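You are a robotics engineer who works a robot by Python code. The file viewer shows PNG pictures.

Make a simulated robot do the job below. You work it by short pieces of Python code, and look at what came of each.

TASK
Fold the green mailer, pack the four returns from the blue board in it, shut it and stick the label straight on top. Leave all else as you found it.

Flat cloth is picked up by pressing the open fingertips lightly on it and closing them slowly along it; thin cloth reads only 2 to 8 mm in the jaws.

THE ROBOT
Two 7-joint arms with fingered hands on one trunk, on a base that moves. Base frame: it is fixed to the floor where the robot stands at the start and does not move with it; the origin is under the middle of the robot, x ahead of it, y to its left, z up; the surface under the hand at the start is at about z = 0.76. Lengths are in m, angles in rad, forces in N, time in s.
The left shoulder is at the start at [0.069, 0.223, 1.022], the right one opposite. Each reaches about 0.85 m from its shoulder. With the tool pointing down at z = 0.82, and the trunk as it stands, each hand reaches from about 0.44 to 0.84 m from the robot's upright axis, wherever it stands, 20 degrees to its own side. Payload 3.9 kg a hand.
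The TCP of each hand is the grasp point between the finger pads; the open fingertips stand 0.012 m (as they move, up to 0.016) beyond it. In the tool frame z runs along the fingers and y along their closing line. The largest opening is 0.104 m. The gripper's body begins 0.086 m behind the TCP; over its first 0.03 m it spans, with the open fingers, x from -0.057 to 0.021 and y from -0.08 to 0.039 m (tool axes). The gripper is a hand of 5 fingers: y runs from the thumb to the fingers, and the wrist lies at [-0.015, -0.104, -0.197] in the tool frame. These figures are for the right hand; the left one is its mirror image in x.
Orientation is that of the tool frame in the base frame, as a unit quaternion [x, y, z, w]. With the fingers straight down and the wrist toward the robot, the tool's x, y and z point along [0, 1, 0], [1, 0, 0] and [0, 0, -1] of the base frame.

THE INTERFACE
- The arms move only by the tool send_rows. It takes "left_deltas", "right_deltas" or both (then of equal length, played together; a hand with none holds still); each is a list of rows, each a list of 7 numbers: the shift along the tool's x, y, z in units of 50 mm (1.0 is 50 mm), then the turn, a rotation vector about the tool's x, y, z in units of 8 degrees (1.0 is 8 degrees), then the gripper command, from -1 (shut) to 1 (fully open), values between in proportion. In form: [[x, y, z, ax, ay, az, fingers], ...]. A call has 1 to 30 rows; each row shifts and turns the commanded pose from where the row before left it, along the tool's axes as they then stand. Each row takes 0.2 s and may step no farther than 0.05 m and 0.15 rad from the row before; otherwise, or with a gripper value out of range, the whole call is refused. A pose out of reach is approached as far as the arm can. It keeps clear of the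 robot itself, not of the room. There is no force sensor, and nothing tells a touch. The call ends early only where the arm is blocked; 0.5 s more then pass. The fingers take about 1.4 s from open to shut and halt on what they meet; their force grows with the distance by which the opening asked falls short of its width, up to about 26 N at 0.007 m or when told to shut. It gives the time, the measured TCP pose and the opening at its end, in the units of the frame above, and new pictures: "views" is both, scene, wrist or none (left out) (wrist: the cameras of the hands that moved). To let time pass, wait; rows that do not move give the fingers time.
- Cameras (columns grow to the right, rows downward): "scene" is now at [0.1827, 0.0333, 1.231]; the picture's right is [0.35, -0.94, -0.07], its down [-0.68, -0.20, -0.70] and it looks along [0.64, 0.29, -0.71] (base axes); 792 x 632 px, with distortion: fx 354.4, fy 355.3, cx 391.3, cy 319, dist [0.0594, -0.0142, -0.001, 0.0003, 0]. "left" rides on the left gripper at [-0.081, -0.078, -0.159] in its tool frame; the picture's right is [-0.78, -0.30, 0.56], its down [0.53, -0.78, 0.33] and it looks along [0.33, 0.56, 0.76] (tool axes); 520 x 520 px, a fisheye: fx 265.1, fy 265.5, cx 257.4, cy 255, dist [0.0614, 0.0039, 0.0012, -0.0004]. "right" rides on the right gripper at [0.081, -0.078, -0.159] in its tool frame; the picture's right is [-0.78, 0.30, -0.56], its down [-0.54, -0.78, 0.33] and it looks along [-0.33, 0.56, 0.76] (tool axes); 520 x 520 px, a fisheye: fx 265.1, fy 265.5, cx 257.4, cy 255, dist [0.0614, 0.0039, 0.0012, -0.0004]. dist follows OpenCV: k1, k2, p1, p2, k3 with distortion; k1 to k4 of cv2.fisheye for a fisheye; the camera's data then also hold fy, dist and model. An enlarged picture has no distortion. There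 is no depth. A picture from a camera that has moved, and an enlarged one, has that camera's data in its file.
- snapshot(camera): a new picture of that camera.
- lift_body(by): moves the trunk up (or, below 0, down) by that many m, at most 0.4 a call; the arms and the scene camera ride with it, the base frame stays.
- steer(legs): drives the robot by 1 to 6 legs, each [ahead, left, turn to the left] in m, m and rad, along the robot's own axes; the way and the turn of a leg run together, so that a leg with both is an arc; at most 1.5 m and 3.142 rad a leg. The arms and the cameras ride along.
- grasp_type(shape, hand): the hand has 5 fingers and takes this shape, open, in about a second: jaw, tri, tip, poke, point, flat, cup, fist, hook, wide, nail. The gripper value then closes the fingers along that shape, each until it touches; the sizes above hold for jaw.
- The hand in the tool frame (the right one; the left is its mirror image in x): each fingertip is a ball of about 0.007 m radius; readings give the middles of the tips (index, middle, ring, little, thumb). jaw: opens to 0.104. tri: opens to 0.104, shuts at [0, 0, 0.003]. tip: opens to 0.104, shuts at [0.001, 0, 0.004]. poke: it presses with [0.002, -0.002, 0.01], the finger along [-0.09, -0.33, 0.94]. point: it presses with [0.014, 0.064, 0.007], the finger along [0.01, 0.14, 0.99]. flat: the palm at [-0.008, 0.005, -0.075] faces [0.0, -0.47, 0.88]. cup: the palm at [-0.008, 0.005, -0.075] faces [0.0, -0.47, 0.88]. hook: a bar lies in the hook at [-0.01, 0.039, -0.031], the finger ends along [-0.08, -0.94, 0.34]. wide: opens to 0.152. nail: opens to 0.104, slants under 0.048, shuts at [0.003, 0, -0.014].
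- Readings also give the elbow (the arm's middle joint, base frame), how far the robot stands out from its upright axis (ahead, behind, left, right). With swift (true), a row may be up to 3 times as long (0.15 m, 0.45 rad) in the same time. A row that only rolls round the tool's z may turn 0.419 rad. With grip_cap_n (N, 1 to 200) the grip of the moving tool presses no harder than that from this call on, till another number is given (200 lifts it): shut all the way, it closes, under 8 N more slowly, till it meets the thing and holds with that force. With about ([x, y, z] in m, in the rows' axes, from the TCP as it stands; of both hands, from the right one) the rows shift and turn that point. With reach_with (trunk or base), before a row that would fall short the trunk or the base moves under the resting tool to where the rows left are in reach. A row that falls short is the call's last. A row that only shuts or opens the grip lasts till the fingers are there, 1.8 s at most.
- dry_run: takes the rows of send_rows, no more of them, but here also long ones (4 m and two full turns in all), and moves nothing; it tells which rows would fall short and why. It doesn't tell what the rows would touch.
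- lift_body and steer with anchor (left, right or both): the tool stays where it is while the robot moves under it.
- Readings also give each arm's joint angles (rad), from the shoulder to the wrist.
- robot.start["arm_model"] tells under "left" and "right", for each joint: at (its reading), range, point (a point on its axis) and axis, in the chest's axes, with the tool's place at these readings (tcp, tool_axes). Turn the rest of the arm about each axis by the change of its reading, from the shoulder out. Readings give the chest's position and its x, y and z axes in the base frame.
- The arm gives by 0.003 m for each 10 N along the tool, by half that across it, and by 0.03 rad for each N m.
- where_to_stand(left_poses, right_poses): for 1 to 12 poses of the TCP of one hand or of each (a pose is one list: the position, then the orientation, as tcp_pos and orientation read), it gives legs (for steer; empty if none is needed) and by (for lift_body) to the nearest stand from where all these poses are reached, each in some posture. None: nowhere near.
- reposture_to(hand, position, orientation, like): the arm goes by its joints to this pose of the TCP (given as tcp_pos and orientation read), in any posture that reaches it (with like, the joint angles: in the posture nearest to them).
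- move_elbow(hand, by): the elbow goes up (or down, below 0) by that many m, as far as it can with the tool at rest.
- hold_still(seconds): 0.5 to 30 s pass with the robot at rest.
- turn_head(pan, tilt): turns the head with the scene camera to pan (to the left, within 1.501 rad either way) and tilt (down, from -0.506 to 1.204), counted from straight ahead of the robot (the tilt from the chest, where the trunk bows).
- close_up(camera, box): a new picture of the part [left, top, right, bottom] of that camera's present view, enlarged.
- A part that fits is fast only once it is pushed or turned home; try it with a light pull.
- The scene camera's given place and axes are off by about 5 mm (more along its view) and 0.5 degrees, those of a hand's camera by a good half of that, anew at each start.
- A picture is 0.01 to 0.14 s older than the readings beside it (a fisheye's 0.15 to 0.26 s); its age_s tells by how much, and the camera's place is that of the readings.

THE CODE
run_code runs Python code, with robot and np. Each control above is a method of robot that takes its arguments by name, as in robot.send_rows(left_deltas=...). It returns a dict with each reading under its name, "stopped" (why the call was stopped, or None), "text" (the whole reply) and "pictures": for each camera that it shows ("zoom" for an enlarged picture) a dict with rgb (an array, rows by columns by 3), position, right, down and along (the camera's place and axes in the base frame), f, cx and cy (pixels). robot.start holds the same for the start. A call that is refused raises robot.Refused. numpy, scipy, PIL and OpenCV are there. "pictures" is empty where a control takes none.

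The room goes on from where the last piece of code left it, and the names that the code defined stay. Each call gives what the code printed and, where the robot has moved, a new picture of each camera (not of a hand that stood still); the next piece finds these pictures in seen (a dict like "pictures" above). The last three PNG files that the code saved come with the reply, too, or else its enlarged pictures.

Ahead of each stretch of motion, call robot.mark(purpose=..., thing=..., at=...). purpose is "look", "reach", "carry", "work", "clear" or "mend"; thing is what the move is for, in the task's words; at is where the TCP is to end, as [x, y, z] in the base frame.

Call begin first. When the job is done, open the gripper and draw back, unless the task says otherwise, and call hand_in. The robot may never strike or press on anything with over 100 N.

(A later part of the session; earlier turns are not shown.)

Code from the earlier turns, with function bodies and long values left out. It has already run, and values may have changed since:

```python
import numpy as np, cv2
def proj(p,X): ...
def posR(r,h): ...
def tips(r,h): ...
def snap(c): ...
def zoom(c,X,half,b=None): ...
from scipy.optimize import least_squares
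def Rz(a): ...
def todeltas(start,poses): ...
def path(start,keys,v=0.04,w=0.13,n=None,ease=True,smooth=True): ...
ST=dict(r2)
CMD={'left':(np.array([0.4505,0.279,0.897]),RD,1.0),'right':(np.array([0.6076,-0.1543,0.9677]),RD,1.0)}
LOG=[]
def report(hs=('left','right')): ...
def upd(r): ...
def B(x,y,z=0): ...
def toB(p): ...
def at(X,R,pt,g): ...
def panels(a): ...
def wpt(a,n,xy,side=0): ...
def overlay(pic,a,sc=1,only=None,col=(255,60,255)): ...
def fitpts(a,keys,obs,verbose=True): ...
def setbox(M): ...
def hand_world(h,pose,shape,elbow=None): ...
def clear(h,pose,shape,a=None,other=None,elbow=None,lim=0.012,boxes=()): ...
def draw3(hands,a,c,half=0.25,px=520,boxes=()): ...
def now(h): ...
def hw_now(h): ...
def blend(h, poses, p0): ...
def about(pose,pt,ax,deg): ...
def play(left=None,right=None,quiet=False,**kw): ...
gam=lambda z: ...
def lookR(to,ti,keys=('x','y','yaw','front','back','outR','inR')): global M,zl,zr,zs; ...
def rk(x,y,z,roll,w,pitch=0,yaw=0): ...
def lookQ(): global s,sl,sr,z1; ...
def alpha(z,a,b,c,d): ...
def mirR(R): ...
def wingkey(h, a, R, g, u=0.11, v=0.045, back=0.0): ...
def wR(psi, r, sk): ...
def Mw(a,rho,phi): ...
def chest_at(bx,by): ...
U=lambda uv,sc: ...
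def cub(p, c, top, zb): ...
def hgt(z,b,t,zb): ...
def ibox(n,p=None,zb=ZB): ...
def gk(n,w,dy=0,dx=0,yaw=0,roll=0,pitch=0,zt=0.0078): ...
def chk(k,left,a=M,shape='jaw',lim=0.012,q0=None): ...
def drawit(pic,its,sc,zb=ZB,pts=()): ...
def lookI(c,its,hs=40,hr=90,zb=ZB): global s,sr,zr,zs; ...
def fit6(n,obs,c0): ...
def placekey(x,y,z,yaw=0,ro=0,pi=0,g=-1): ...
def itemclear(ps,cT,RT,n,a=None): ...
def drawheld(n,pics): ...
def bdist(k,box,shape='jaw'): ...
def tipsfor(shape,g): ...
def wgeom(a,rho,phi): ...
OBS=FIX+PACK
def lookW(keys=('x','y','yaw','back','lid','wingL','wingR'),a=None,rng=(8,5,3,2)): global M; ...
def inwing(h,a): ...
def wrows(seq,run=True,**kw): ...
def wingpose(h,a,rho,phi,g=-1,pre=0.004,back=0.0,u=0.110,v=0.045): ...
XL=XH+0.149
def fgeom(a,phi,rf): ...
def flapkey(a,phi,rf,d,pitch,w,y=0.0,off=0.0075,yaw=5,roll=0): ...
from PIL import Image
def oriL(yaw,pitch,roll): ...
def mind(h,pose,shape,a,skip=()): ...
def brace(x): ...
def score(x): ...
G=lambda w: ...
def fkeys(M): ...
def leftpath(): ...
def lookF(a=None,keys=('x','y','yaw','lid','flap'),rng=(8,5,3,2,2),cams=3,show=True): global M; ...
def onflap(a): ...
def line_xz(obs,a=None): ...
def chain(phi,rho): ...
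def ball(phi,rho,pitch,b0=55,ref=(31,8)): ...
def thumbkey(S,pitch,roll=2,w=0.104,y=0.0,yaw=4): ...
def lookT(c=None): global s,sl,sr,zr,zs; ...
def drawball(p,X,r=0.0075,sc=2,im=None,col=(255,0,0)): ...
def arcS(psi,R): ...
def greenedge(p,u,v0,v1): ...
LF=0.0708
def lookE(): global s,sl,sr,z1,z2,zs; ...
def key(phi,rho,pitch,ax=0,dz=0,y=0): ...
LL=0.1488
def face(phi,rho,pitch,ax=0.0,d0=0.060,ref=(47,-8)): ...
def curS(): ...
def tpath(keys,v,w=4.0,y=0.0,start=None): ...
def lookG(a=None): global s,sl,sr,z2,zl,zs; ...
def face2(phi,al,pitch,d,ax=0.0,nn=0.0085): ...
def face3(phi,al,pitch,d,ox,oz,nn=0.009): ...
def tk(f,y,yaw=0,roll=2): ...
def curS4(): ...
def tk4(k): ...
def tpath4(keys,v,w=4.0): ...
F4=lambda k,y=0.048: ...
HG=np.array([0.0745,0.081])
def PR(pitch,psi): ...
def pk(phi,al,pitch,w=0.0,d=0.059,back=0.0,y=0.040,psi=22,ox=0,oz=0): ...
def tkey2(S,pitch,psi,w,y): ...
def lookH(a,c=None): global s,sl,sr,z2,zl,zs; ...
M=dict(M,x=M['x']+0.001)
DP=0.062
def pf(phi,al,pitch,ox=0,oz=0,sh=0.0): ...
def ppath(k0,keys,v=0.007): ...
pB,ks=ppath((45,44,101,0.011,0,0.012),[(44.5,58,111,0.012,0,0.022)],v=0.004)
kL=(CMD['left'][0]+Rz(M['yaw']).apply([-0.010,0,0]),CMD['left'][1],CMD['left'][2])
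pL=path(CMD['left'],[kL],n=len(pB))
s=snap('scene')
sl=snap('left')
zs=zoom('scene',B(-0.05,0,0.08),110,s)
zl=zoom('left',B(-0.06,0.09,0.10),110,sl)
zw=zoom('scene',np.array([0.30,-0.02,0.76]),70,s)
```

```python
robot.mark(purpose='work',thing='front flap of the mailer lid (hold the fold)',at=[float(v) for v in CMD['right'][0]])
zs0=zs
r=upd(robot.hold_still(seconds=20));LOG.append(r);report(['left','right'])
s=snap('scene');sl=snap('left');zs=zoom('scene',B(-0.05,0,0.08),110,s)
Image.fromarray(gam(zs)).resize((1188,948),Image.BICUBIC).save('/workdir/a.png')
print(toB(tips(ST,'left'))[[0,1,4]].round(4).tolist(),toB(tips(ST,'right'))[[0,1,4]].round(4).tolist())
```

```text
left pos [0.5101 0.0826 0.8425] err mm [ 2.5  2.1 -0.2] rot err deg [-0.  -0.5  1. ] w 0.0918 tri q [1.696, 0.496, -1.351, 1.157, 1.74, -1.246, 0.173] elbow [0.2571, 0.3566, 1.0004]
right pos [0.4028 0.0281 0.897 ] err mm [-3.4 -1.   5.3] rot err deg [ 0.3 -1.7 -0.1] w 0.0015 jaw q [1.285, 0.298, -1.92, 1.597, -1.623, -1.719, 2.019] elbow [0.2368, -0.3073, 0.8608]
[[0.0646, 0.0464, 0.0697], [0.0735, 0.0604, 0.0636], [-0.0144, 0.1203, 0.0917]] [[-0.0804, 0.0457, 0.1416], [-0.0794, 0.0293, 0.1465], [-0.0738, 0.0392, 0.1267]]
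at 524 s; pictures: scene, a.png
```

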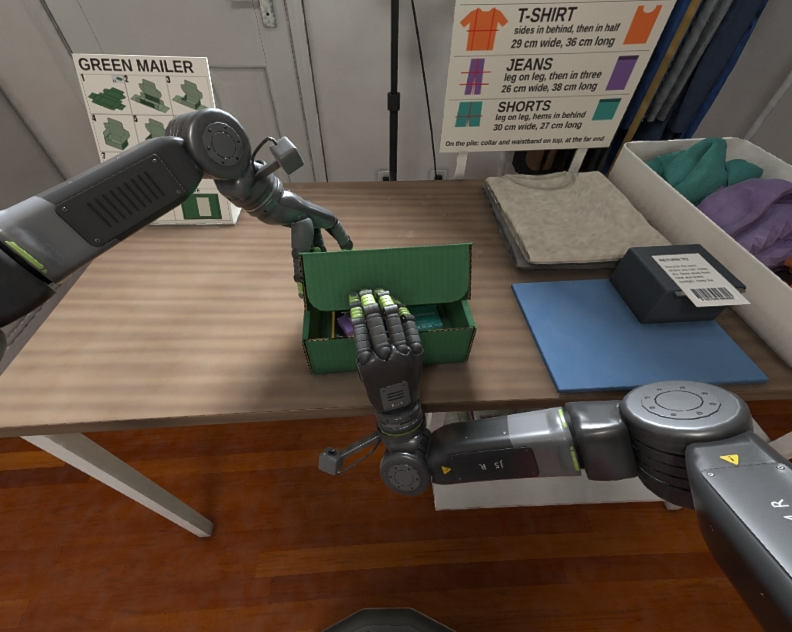

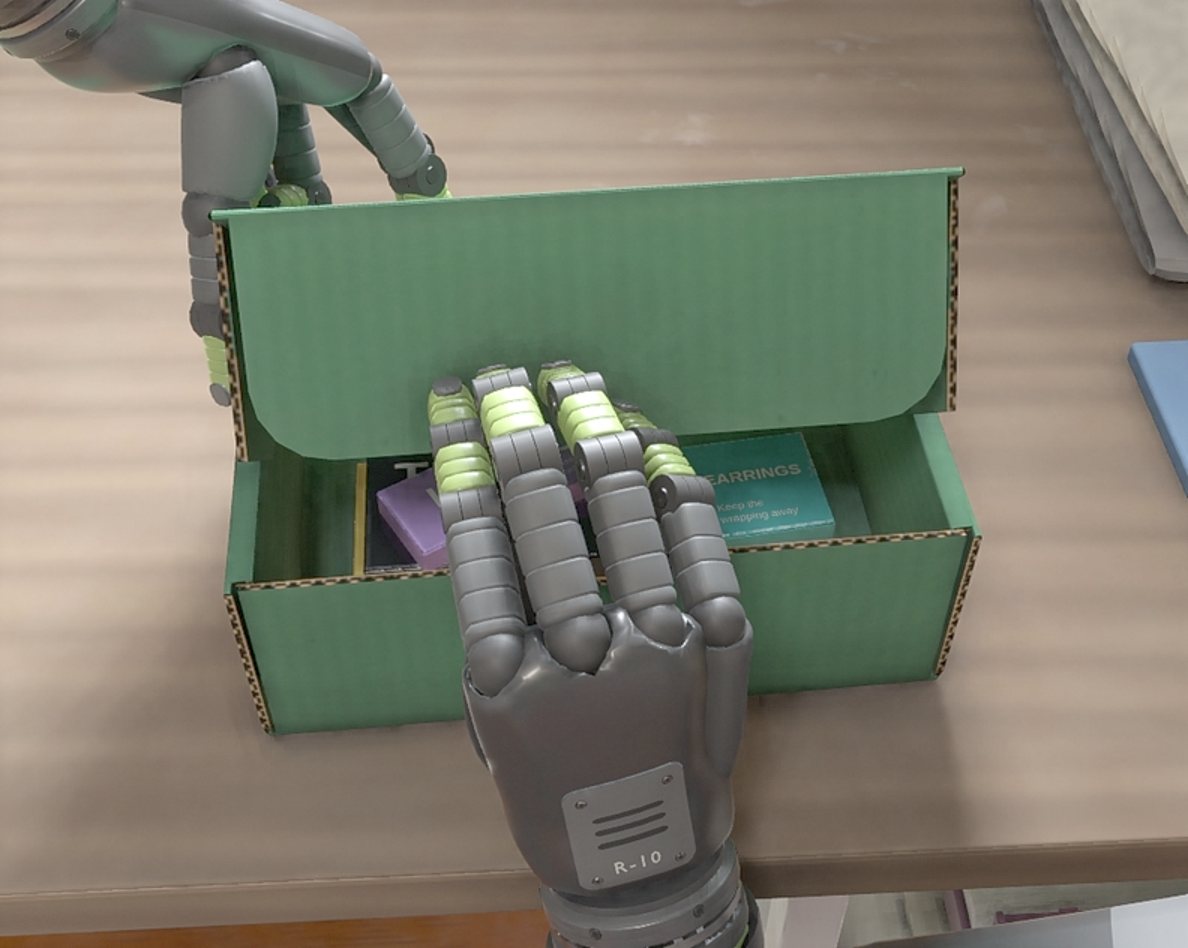

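```python
M0=dict(M)
def fitfront(a,zs,pts,sc=1.5):
    # outer side walls: top front corner L, R, bottom front corner L, R
    keys=[(0.1195,0.0815),(-0.1195,0.0815),(0.1195,0.001),(-0.1195,0.001)]
    def f(x):
        return np.ravel([proj(zs,np.array([x[0],x[1],0.76])+Rz(x[2]).apply([-0.0775,y,z]))-U(uv,sc) for (y,z),uv in zip(keys,pts) if uv is not None])
    r=least_squares(f,[a['x'],a['y'],a['yaw']],x_scale=[.001,.001,1]);print('box',r.x.round(4),'res px',r.fun.round(1))
    return dict(a,x=r.x[0],y=r.x[1],yaw=r.x[2])
M=fitfront(M,zs,[(224,595),(981,537),(267,735),(943,675)]);setbox(M)
zl=zoom('left',B(-0.06,0.09,0.10),110,sl)
a=fitpts(fgeom(M,46,104),['lid','flap'],[(zs,'lid',(XL,0.107),U((213,214),1.5)),(zs,'lid',(XL,-0.107),U((961,171),1.5)),(zs,'flap',(XL+0.0715,0.075),U((345,459),1.5)),(zs,'flap',(XL+0.0715,-0.075),U((860,423),1.5))])
print('phi',180-a['back']-a['lid']);M=a
print('right',toB(tips(ST,'right')).round(4).tolist(),'left',toB(tips(ST,'left'))[[0,1,4]].round(4).tolist())
overlay(dict(zl,rgb=gam(zl)),M,2,only=['flap','lid']).save('/workdir/a.png')
```

```text
box [ 0.4732 -0.0059  5.3472] res px [ 2.1 -0.9 -0.6 -1.7  1.   1.2 -2.8  2.9]
{'lid': 42.1945, 'flap': 96.3049} res mm [ 0.6  0.9 -0.2  0.4  1.8 -0.6  1.1 -1. ]
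phi 46.80545851481833
right [[-0.0664, 0.0476, 0.1416], [-0.066, 0.0312, 0.1465], [-0.0652, 0.0128, 0.1469], [-0.0721, -0.0036, 0.1357], [-0.06, 0.0408, 0.1267]] left [[0.0785, 0.0431, 0.0697], [0.0879, 0.0568, 0.0636], [0.0023, 0.1197, 0.0917]]
at 524 s; pictures: a.png
```

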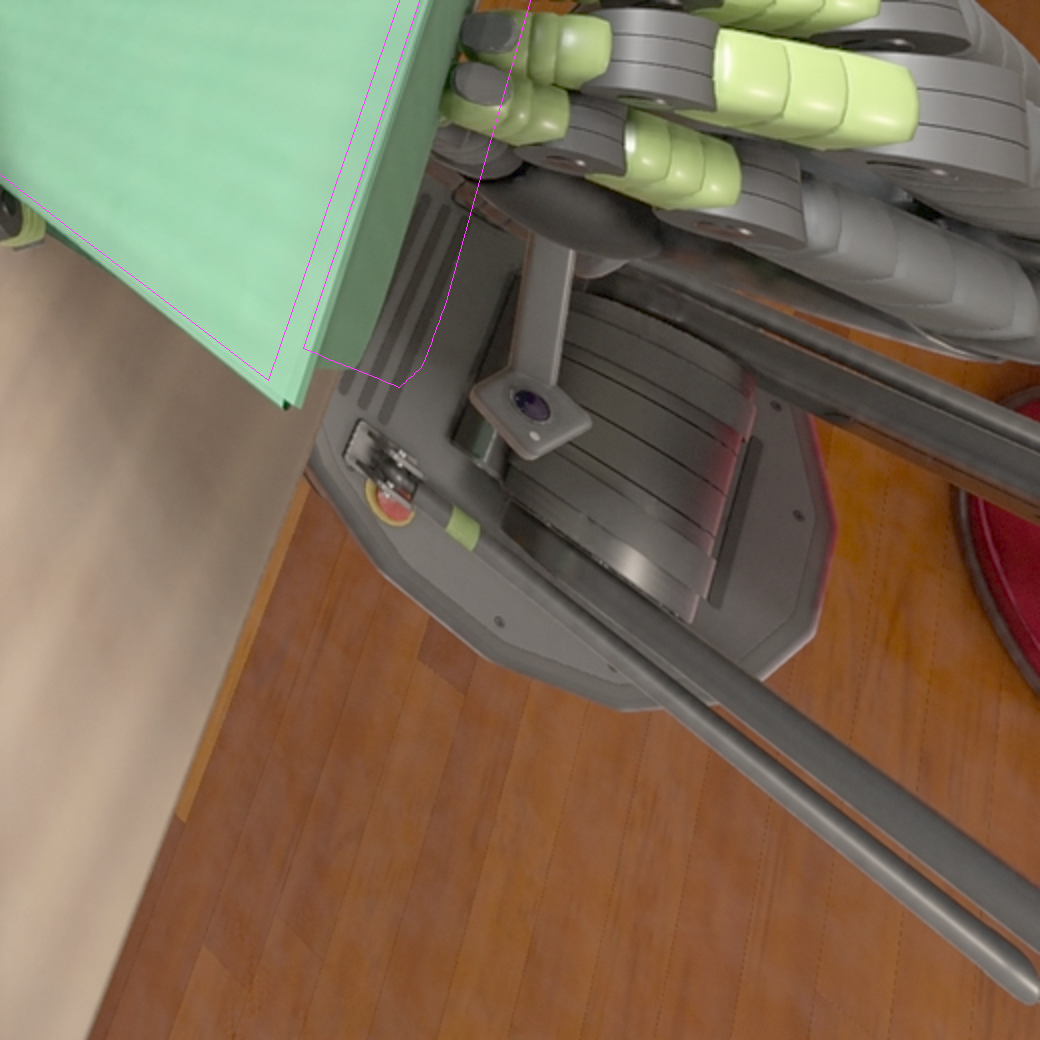

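```python
import inspect
import os
M=fgeom(M,46,105);setbox(M)
lookH(M)
print(DP,LL,LF,HG)
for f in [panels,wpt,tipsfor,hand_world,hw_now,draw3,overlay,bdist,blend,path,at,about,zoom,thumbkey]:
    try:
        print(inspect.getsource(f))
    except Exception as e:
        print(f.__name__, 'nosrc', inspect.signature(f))
```

```text
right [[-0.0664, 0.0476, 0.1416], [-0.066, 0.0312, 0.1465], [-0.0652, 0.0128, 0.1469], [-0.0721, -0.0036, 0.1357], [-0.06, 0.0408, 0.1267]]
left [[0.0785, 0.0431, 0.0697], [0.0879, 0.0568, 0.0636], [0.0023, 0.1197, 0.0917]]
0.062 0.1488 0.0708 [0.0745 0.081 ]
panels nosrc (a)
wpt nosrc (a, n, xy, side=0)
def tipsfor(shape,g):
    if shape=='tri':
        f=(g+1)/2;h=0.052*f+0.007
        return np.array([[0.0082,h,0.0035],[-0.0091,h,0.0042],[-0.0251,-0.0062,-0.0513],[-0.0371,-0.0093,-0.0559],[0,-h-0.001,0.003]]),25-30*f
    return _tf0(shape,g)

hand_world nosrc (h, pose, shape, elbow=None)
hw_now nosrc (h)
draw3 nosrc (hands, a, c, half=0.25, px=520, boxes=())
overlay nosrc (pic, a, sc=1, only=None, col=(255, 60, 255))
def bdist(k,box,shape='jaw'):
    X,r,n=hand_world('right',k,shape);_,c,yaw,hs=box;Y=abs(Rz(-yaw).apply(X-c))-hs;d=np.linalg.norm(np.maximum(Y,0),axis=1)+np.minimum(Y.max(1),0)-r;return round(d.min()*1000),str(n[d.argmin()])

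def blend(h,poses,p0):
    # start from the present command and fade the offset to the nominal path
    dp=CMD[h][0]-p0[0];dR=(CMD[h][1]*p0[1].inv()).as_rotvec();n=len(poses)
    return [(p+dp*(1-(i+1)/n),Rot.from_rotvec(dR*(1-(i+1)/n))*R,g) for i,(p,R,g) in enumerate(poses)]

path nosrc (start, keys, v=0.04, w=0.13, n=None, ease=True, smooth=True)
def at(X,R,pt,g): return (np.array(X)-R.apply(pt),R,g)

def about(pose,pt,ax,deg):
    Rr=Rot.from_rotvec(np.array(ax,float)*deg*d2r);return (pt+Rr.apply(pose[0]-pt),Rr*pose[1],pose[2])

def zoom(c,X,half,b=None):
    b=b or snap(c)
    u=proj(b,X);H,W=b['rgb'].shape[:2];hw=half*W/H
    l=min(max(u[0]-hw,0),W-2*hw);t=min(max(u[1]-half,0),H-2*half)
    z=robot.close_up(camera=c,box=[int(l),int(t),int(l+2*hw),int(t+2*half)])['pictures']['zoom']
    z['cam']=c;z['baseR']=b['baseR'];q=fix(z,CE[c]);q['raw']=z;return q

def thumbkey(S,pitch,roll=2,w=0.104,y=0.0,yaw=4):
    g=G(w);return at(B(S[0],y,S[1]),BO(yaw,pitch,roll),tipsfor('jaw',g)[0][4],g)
at 524 s; pictures: a.png, b.png, c.png
```

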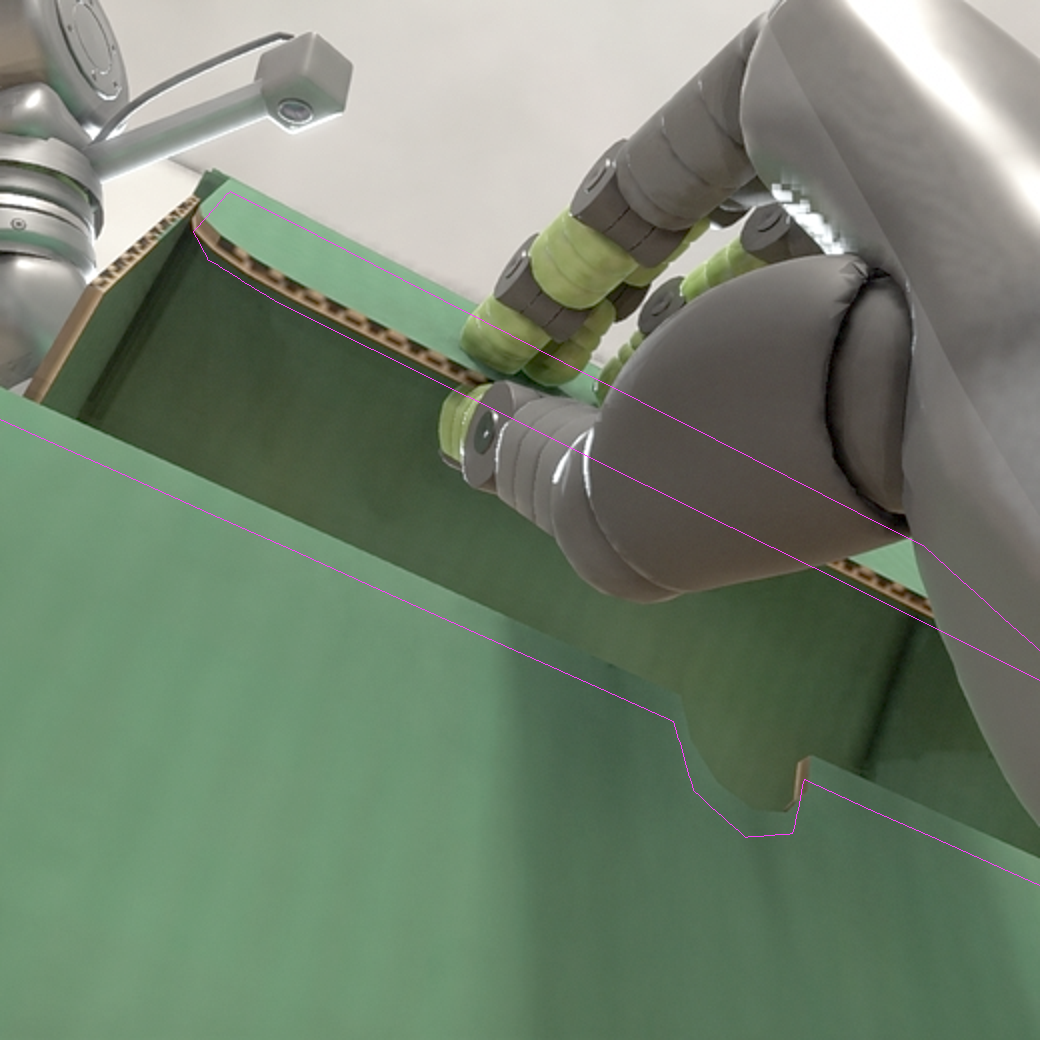

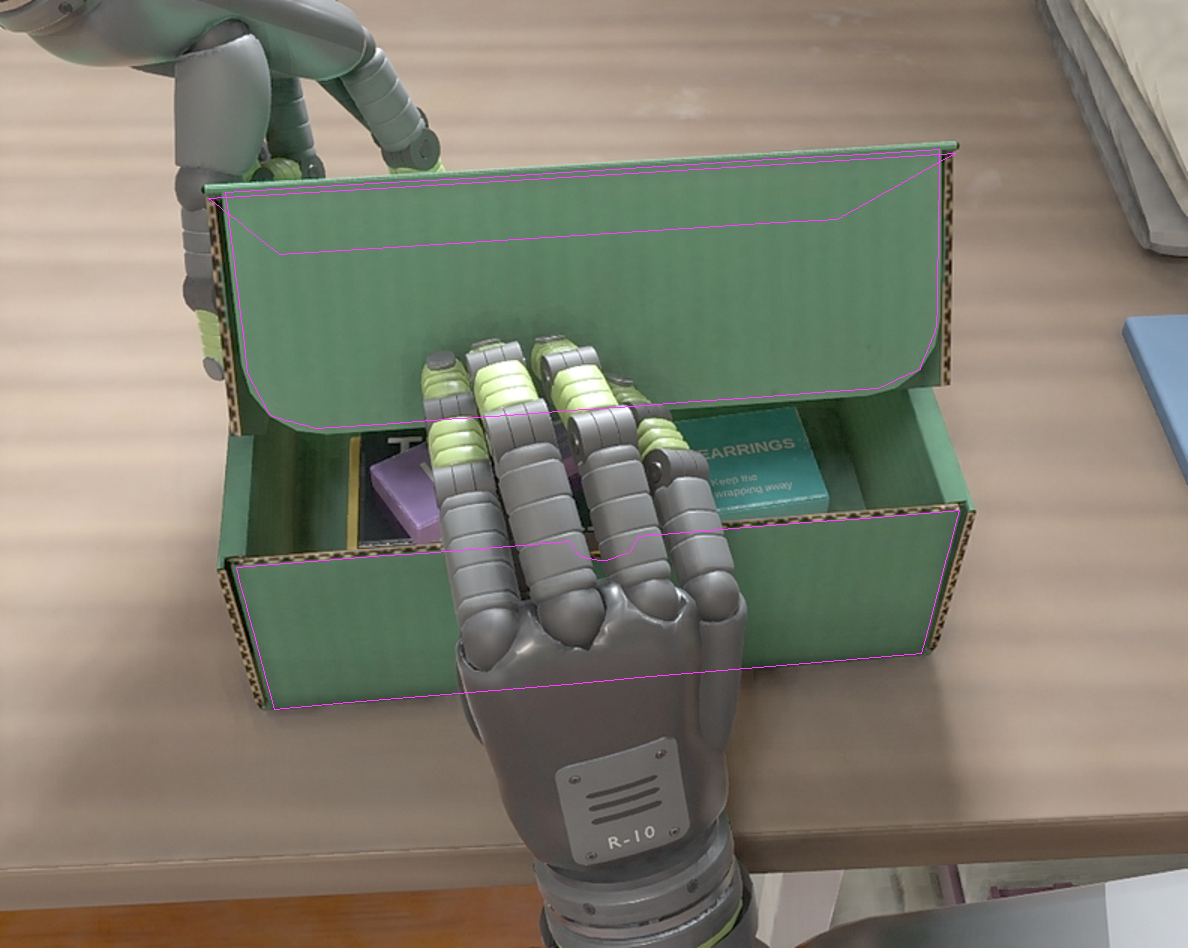

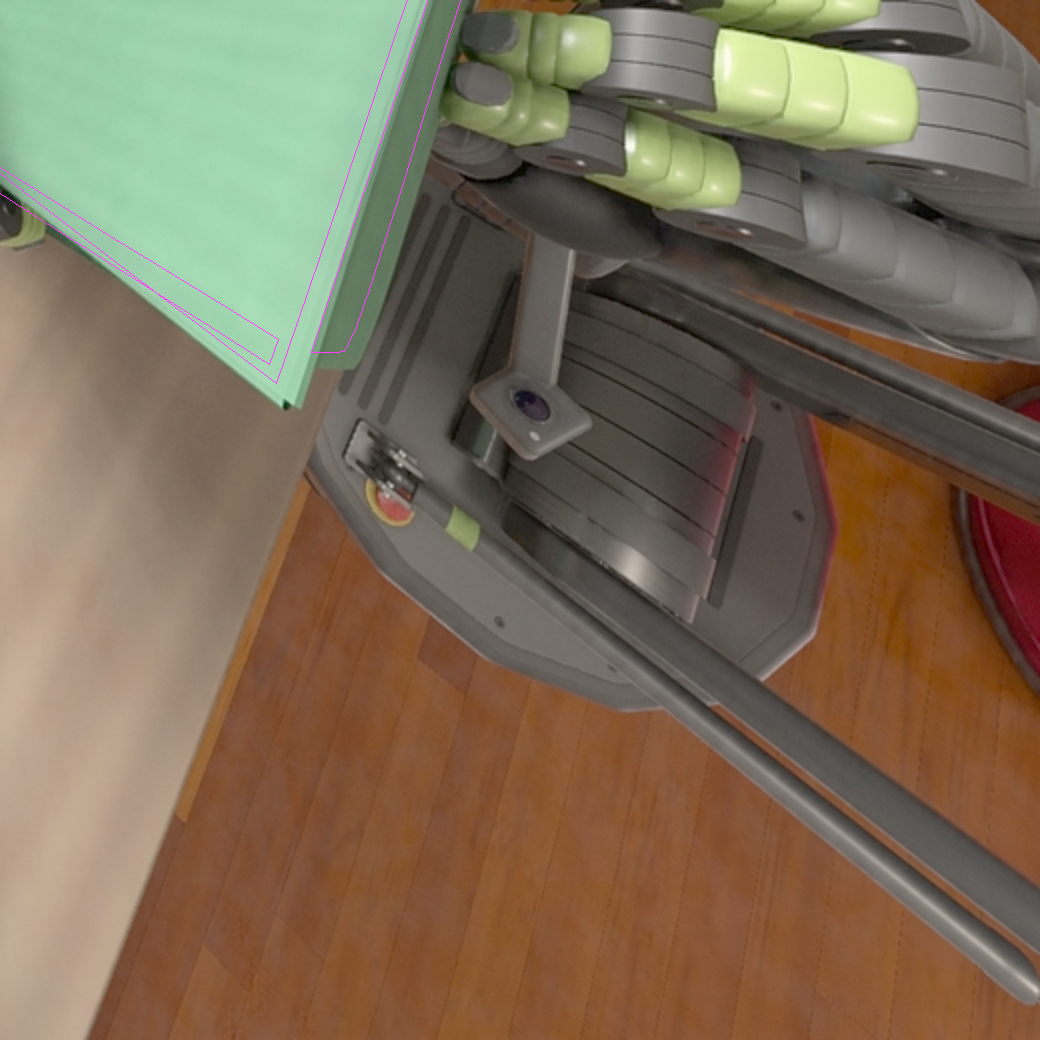

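```python
import glob
fs=sorted(glob.glob('/workdir/runs/*'));print(len(fs),fs[-5:])
for r in LOG[-14:]:
    print(r['clock'],toB(posR(r,'right')[0]).round(4),r['right_grip_width'],toB(tips(r,'left'))[[0,4]].round(4).tolist())
print(ST['clock'],toB(posR(ST,'right')[0]).round(4),toB(CMD['right'][0]).round(4))
import re
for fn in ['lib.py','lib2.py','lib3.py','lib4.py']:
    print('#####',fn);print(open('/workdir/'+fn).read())
```

```text
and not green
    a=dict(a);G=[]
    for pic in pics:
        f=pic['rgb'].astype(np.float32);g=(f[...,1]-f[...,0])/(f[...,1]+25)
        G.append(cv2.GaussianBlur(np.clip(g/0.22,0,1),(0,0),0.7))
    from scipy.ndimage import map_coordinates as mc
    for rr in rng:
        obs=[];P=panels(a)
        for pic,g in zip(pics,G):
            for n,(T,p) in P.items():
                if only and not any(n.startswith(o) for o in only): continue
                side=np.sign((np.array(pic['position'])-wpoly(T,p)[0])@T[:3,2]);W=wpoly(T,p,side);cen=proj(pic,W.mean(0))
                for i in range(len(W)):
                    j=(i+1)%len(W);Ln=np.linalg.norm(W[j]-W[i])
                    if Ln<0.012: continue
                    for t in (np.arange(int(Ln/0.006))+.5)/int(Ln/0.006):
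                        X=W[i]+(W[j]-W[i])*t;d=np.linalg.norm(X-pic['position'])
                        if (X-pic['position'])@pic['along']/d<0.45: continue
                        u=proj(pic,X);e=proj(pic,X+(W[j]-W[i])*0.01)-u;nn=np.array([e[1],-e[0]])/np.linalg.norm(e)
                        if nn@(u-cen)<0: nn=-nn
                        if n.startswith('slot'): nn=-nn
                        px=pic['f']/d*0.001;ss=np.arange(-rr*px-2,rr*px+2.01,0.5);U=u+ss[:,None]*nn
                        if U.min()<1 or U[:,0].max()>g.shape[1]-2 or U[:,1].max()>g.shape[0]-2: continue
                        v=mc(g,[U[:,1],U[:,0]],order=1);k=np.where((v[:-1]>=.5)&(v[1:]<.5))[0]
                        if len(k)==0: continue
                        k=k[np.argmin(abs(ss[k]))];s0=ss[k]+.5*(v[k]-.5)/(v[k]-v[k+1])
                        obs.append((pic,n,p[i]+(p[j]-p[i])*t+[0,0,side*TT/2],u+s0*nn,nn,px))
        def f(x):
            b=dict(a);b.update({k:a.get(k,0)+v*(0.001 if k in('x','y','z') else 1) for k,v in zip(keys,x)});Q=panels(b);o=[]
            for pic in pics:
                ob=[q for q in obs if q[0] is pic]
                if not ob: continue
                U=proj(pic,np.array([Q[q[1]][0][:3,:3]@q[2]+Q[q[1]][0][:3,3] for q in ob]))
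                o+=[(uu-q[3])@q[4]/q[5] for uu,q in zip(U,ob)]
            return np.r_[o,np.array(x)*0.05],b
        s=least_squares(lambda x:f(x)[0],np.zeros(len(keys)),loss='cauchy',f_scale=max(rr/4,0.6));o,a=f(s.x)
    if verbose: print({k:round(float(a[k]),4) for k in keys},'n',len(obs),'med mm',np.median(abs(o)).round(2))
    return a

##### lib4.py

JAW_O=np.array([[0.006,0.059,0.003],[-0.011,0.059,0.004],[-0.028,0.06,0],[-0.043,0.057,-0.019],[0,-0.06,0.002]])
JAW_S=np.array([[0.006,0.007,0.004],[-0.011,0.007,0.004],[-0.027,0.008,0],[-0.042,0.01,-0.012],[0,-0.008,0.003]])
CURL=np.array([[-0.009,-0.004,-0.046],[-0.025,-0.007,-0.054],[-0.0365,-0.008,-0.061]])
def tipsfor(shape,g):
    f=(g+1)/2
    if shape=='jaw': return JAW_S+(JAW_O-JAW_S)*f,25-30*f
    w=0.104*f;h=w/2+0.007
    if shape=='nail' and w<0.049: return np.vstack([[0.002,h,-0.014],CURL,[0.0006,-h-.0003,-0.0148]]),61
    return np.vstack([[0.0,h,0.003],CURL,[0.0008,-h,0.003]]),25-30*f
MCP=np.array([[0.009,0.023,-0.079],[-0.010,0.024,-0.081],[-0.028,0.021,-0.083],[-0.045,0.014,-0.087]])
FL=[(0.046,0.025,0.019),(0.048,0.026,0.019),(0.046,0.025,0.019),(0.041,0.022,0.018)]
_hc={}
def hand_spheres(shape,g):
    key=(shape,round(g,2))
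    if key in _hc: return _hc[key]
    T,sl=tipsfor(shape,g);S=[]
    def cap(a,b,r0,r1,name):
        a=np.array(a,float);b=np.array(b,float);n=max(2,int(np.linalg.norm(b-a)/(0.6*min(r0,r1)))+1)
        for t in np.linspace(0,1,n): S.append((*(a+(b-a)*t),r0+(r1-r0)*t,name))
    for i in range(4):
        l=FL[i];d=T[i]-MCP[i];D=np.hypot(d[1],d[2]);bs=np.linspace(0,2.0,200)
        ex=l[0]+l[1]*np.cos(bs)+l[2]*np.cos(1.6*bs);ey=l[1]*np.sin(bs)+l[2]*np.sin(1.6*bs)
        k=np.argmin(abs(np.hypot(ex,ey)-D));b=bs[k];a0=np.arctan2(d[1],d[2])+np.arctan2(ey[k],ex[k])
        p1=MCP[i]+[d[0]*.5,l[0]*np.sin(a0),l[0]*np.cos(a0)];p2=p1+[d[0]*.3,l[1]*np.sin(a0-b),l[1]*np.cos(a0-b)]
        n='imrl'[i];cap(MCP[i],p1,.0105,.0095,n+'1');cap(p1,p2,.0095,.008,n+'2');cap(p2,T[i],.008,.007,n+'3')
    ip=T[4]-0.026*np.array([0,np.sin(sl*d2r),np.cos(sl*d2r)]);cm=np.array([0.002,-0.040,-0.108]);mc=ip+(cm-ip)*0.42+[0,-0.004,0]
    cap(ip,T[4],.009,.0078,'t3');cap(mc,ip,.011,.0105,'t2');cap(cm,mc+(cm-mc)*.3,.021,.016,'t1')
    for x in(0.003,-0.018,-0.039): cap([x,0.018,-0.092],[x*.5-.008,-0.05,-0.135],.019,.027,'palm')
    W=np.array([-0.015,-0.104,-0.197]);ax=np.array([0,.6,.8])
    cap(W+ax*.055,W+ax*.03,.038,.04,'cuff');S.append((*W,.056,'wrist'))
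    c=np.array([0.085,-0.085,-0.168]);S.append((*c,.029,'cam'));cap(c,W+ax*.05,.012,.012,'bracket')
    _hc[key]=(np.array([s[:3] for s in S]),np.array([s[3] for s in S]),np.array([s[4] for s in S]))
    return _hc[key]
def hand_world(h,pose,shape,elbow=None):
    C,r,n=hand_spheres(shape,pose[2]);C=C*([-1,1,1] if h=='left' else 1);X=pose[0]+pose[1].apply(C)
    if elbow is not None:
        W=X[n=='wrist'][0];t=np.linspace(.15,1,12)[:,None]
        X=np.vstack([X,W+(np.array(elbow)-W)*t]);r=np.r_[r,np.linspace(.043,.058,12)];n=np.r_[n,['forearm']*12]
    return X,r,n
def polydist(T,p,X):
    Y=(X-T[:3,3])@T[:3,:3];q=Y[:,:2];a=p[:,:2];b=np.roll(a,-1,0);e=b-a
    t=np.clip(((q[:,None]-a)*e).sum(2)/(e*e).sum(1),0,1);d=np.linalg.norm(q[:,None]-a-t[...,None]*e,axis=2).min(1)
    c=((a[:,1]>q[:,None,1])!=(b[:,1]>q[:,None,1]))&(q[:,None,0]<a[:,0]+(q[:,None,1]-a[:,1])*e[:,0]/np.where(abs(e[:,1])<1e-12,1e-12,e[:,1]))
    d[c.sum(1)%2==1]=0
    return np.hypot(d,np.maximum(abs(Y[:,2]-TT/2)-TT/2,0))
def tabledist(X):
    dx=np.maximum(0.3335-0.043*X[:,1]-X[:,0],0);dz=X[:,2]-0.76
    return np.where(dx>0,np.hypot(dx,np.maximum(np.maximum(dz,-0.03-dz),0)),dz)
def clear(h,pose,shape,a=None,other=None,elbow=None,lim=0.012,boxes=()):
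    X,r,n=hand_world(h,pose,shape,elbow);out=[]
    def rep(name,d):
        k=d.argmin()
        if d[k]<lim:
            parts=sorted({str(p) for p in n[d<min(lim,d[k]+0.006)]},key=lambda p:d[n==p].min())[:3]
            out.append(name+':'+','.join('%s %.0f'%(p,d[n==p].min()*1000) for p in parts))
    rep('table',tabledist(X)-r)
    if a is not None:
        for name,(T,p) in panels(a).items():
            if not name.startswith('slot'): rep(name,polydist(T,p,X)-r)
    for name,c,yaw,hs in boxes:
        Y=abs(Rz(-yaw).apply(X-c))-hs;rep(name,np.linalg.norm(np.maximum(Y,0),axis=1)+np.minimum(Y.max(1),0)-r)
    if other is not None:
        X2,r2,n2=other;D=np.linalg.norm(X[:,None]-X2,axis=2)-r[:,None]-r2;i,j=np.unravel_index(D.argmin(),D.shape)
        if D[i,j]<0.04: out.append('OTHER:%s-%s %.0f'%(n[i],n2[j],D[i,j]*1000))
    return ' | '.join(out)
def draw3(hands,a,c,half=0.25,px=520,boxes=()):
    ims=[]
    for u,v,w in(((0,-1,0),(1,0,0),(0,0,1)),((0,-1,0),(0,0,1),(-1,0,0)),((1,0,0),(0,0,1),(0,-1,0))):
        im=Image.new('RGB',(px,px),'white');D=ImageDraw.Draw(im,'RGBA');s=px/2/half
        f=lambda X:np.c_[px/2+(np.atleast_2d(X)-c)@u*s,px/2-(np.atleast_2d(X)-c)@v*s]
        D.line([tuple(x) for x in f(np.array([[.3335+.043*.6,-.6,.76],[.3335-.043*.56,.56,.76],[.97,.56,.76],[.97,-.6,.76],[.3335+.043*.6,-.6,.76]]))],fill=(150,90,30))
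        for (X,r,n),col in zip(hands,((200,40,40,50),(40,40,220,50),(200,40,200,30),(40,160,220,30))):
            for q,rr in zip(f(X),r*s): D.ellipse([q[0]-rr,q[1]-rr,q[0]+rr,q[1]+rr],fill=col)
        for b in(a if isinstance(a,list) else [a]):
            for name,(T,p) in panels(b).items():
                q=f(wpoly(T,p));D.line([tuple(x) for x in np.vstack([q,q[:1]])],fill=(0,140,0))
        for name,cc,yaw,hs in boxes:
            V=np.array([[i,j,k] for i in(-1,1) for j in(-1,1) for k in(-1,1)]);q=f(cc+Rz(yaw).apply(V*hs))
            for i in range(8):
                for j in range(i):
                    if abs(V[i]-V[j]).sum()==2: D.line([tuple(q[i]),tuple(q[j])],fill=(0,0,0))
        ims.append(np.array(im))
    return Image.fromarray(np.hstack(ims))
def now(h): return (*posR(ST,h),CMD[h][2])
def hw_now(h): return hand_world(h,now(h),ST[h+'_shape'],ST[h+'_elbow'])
at 524 s; pictures: none, as the robot has not moved
```

```python
print(len(fs),fs[-3:])
for r in LOG[-14:]:
    print(r['clock'],toB(posR(r,'right')[0]).round(4),r['right_grip_width'],toB(tips(r,'left'))[[0,4]].round(4).tolist())
print(ST['clock'],toB(posR(ST,'right')[0]).round(4),toB(CMD['right'][0]).round(4))
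print(ST['text'])
print(sorted({r['right_shape'] for r in LOG}),sorted({r['left_shape'] for r in LOG}))
print(now('right')[1].inv().apply(tips(ST,'right')-now('right')[0]).round(4))
```

```text
1 ['/workdir/runs/start0']
455.1 [-0.0401  0.0137  0.0921] 0.095 [[0.1093, 0.0482, 0.0704], [0.0329, 0.1263, 0.091]]
461.1 [-0.0185  0.0088  0.1135] 0.0936 [[0.1045, 0.0529, 0.069], [0.034, 0.1278, 0.0904]]
469.9 [-0.0452  0.0479  0.077 ] 0.1001 [[0.1035, 0.0369, 0.0709], [0.0283, 0.1149, 0.0921]]
472.1 [-0.0228  0.0491  0.0733] 0.1037 [[0.1088, 0.0367, 0.0717], [0.0301, 0.1155, 0.0926]]
474.3 [-0.0178  0.0468  0.0921] 0.0976 [[0.1064, 0.0377, 0.0707], [0.031, 0.115, 0.0922]]
477.2 [-0.0296  0.0478  0.2102] 0.0977 [[0.1026, 0.0373, 0.0695], [0.0285, 0.1156, 0.0915]]
484.1 [-0.0377  0.0427  0.0975] 0.0942 [[0.0981, 0.0386, 0.0705], [0.0223, 0.1178, 0.0924]]
493.2 [-0.1427  0.0295  0.0939] 0.0527 [[0.0976, 0.0398, 0.0702], [0.0221, 0.1176, 0.0923]]
494.9 [-0.1184  0.0404  0.0706] 0.037 [[0.0975, 0.0398, 0.0702], [0.022, 0.1176, 0.0923]]
497.1 [-0.1192  0.0422  0.0702] 0.0009 [[0.0977, 0.04, 0.0703], [0.0221, 0.1178, 0.0923]]
500.1 [-0.0868  0.0409  0.134 ] 0.0 [[0.1055, 0.04, 0.0712], [0.0263, 0.1184, 0.0928]]
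502.0 [-0.0696  0.0405  0.147 ] 0.0007 [[0.0927, 0.0431, 0.0708], [0.0153, 0.1189, 0.0918]]
503.8 [-0.0669  0.0399  0.1377] 0.0015 [[0.0832, 0.0445, 0.071], [0.0056, 0.1202, 0.092]]
523.8 [-0.067   0.0404  0.137 ] 0.0015 [[0.0785, 0.0431, 0.0697], [0.0023, 0.1197, 0.0917]]
523.8 [-0.067   0.0404  0.137 ] [-0.0634  0.0411  0.1317]
clock: 523.8
left_tcp_pos: [0.5101, 0.0826, 0.8425]
left_orientation: [0.855, 0.469, -0.22, -0.006]
left_grip_width: 0.0918
left_shape: tri
left_fingertips: [[-0.0088, 0.054, 0.0048], [0.0089, 0.0537, 0.0044], [0.025, -0.0068, -0.0552], [0.0353, -0.0086, -0.0617], [0.0003, -0.0559, 0.0031]]
left_joint angles: [1.696, 0.496, -1.351, 1.157, 1.74, -1.246, 0.173]
left_elbow: [0.2571, 0.3566, 1.0004]
right_tcp_pos: [0.4028, 0.0281, 0.897]
right_orientation: [0.311, 0.464, 0.645, 0.522]
right_grip_width: 0.0015
right_shape: jaw
right_fingertips: [[0.0066, 0.0041, 0.0036], [-0.01, 0.0083, 0.0027], [-0.0282, 0.0082, 0.0001], [-0.0422, 0.0003, -0.0135], [0.0001, -0.0122, 0.0025]]
right_joint angles: [1.285, 0.298, -1.92, 1.597, -1.623, -1.719, 2.019]
right_elbow: [0.2368, -0.3073, 0.8608]
trunk travel left (down, up): [-0.15, 0.241]
robot x, y, heading: [-0.1082, -0.0055, 0.005]
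stands out: [0.704, 0.432, 0.436, 0.372]
chest position: [-0.0777, -0.0037, 1.0301]
chest axes: [[0.9781, -0.0007, -0.208], [0.0006, 1.0, -0.0005], [0.208, 0.0003, 0.9781]]
head pan, tilt: [-0.002, 0.62]
['jaw', 'nail', 'tip', 'tri'] ['flat', 'jaw', 'tip', 'tri']
[[ 0.0066  0.0041  0.0036]
 [-0.01    0.0083  0.0027]
 [-0.0282  0.0082  0.0001]
 [-0.0422  0.0003 -0.0135]
 [ 0.0001 -0.0122  0.0025]]
at 524 s; pictures: none, as the robot has not moved
```

```python
def dk(k): return (toB(CMD['right'][0])-toB(k[0])).round(4), np.degrees((CMD['right'][1]*k[1].inv()).as_rotvec()).round(1)
print(dk(pf(45,59,111,0,0)))
k0=(45,59,111,0,0,0)
P1,ks=ppath(k0,[(43,51,106,0,0),(40,44,100,0,0)],v=0.006)
kO=pk(40,44,100,w=0.022,d=DP,psi=13)
kW=pk(40,44,97,w=0.03,d=DP,psi=10,back=0.032,oz=-0.003)
P2=path(P1[-1],[kO],n=3)+path(kO,[kW],v=0.012)
print(len(P1),len(P2))
L=hw_now('left')
for p,k in zip(P1,ks): print(toB(p[0]).round(4),clear('right',p,'jaw',fgeom(M,k[0],k[0]+k[1]),other=L,elbow=ST['right_elbow']))
for p in P2: print(toB(p[0]).round(4),round(p[2],2),clear('right',p,'jaw',fgeom(M,40,84),other=L,elbow=ST['right_elbow']))
print(robot.dry_run(right_deltas=todeltas(CMD['right'],P1+P2))['text'][:400])
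```

```text
(array([ 0.0019,  0.0018, -0.0004]), array([-0. , -0. , -2.1]))
5 7
[-0.0668  0.0407  0.1323] table:cuff 7 | flap:m3 -5,r3 -4,t3 -4
[-0.0728  0.0404  0.1331] flap:m3 -5,t3 -4,r3 -3
[-0.0785  0.04    0.1335] flap:m3 -4,t3 -4,r3 -3
[-0.0841  0.0397  0.1333] flap:t3 -4,m3 -4,r3 -3
[-0.087   0.0393  0.1331] flap:t3 -4,m3 -4,r3 -3
[-0.087   0.0393  0.1331] -0.89 flap:t3 -2,m3 -1,r3 -0
[-0.087   0.0393  0.1331] -0.68 flap:t3 3,m3 3,r3 4
[-0.087   0.0393  0.1331] -0.58 flap:m3 5,t3 6,r3 6
[-0.0922  0.0384  0.132 ] -0.55 flap:t3 5,m3 9,r3 10
[-0.1026  0.0366  0.1297] -0.5 flap:t3 11
[-0.1131  0.0348  0.1275] -0.45 
[-0.1183  0.0339  0.1264] -0.42 
every row is in reach
right fingertips at the last pose, as now bent (base frame): [[0.355, 0.024, 0.891], [0.358, 0.007, 0.895], [0.36, -0.011, 0.895], [0.352, -0.028, 0.887], [0.358, 0.017, 0.875]]
at 524 s; pictures: scene
```

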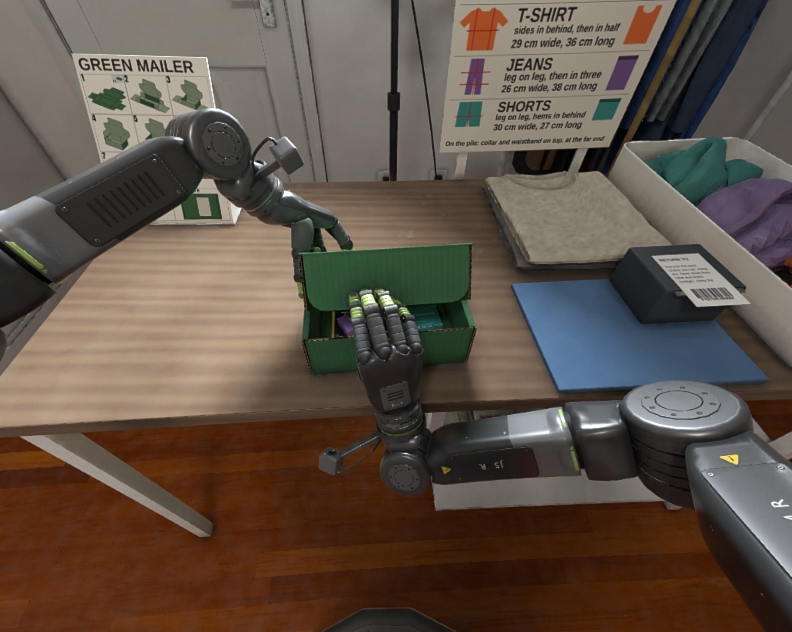

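```python
robot.mark(purpose='clear',thing='front flap of the green mailer',at=list(map(float,P2[-1][0])))
play(right=P1,quiet=True);print('err',(toB(posR(ST,'right')[0])-toB(CMD['right'][0])).round(4),toB(tips(ST,'left'))[0].round(4))
play(right=P2)
lookH(fgeom(M,40,84))
```

```text
err [-0.0019 -0.0018  0.0039] [0.0768 0.0424 0.0704]
right pos [0.3539 0.0155 0.8864] err mm [ 1.6 -1.4  0. ] rot err deg [-0.   0.1  0.3] w 0.0291 jaw q [1.239, 0.387, -1.937, 1.96, -1.471, -1.696, 1.801] elbow [0.2217, -0.3352, 0.8549]
clock 527.7
right [[-0.1172, 0.0393, 0.1486], [-0.1133, 0.022, 0.1491], [-0.1149, 0.0046, 0.1499], [-0.1236, -0.0114, 0.1494], [-0.111, 0.0326, 0.1057]]
left [[0.0764, 0.0394, 0.0708], [0.0848, 0.0531, 0.0636], [0.0005, 0.1176, 0.0922]]
at 528 s; pictures: scene, right, left, a.png, b.png, c.png
```

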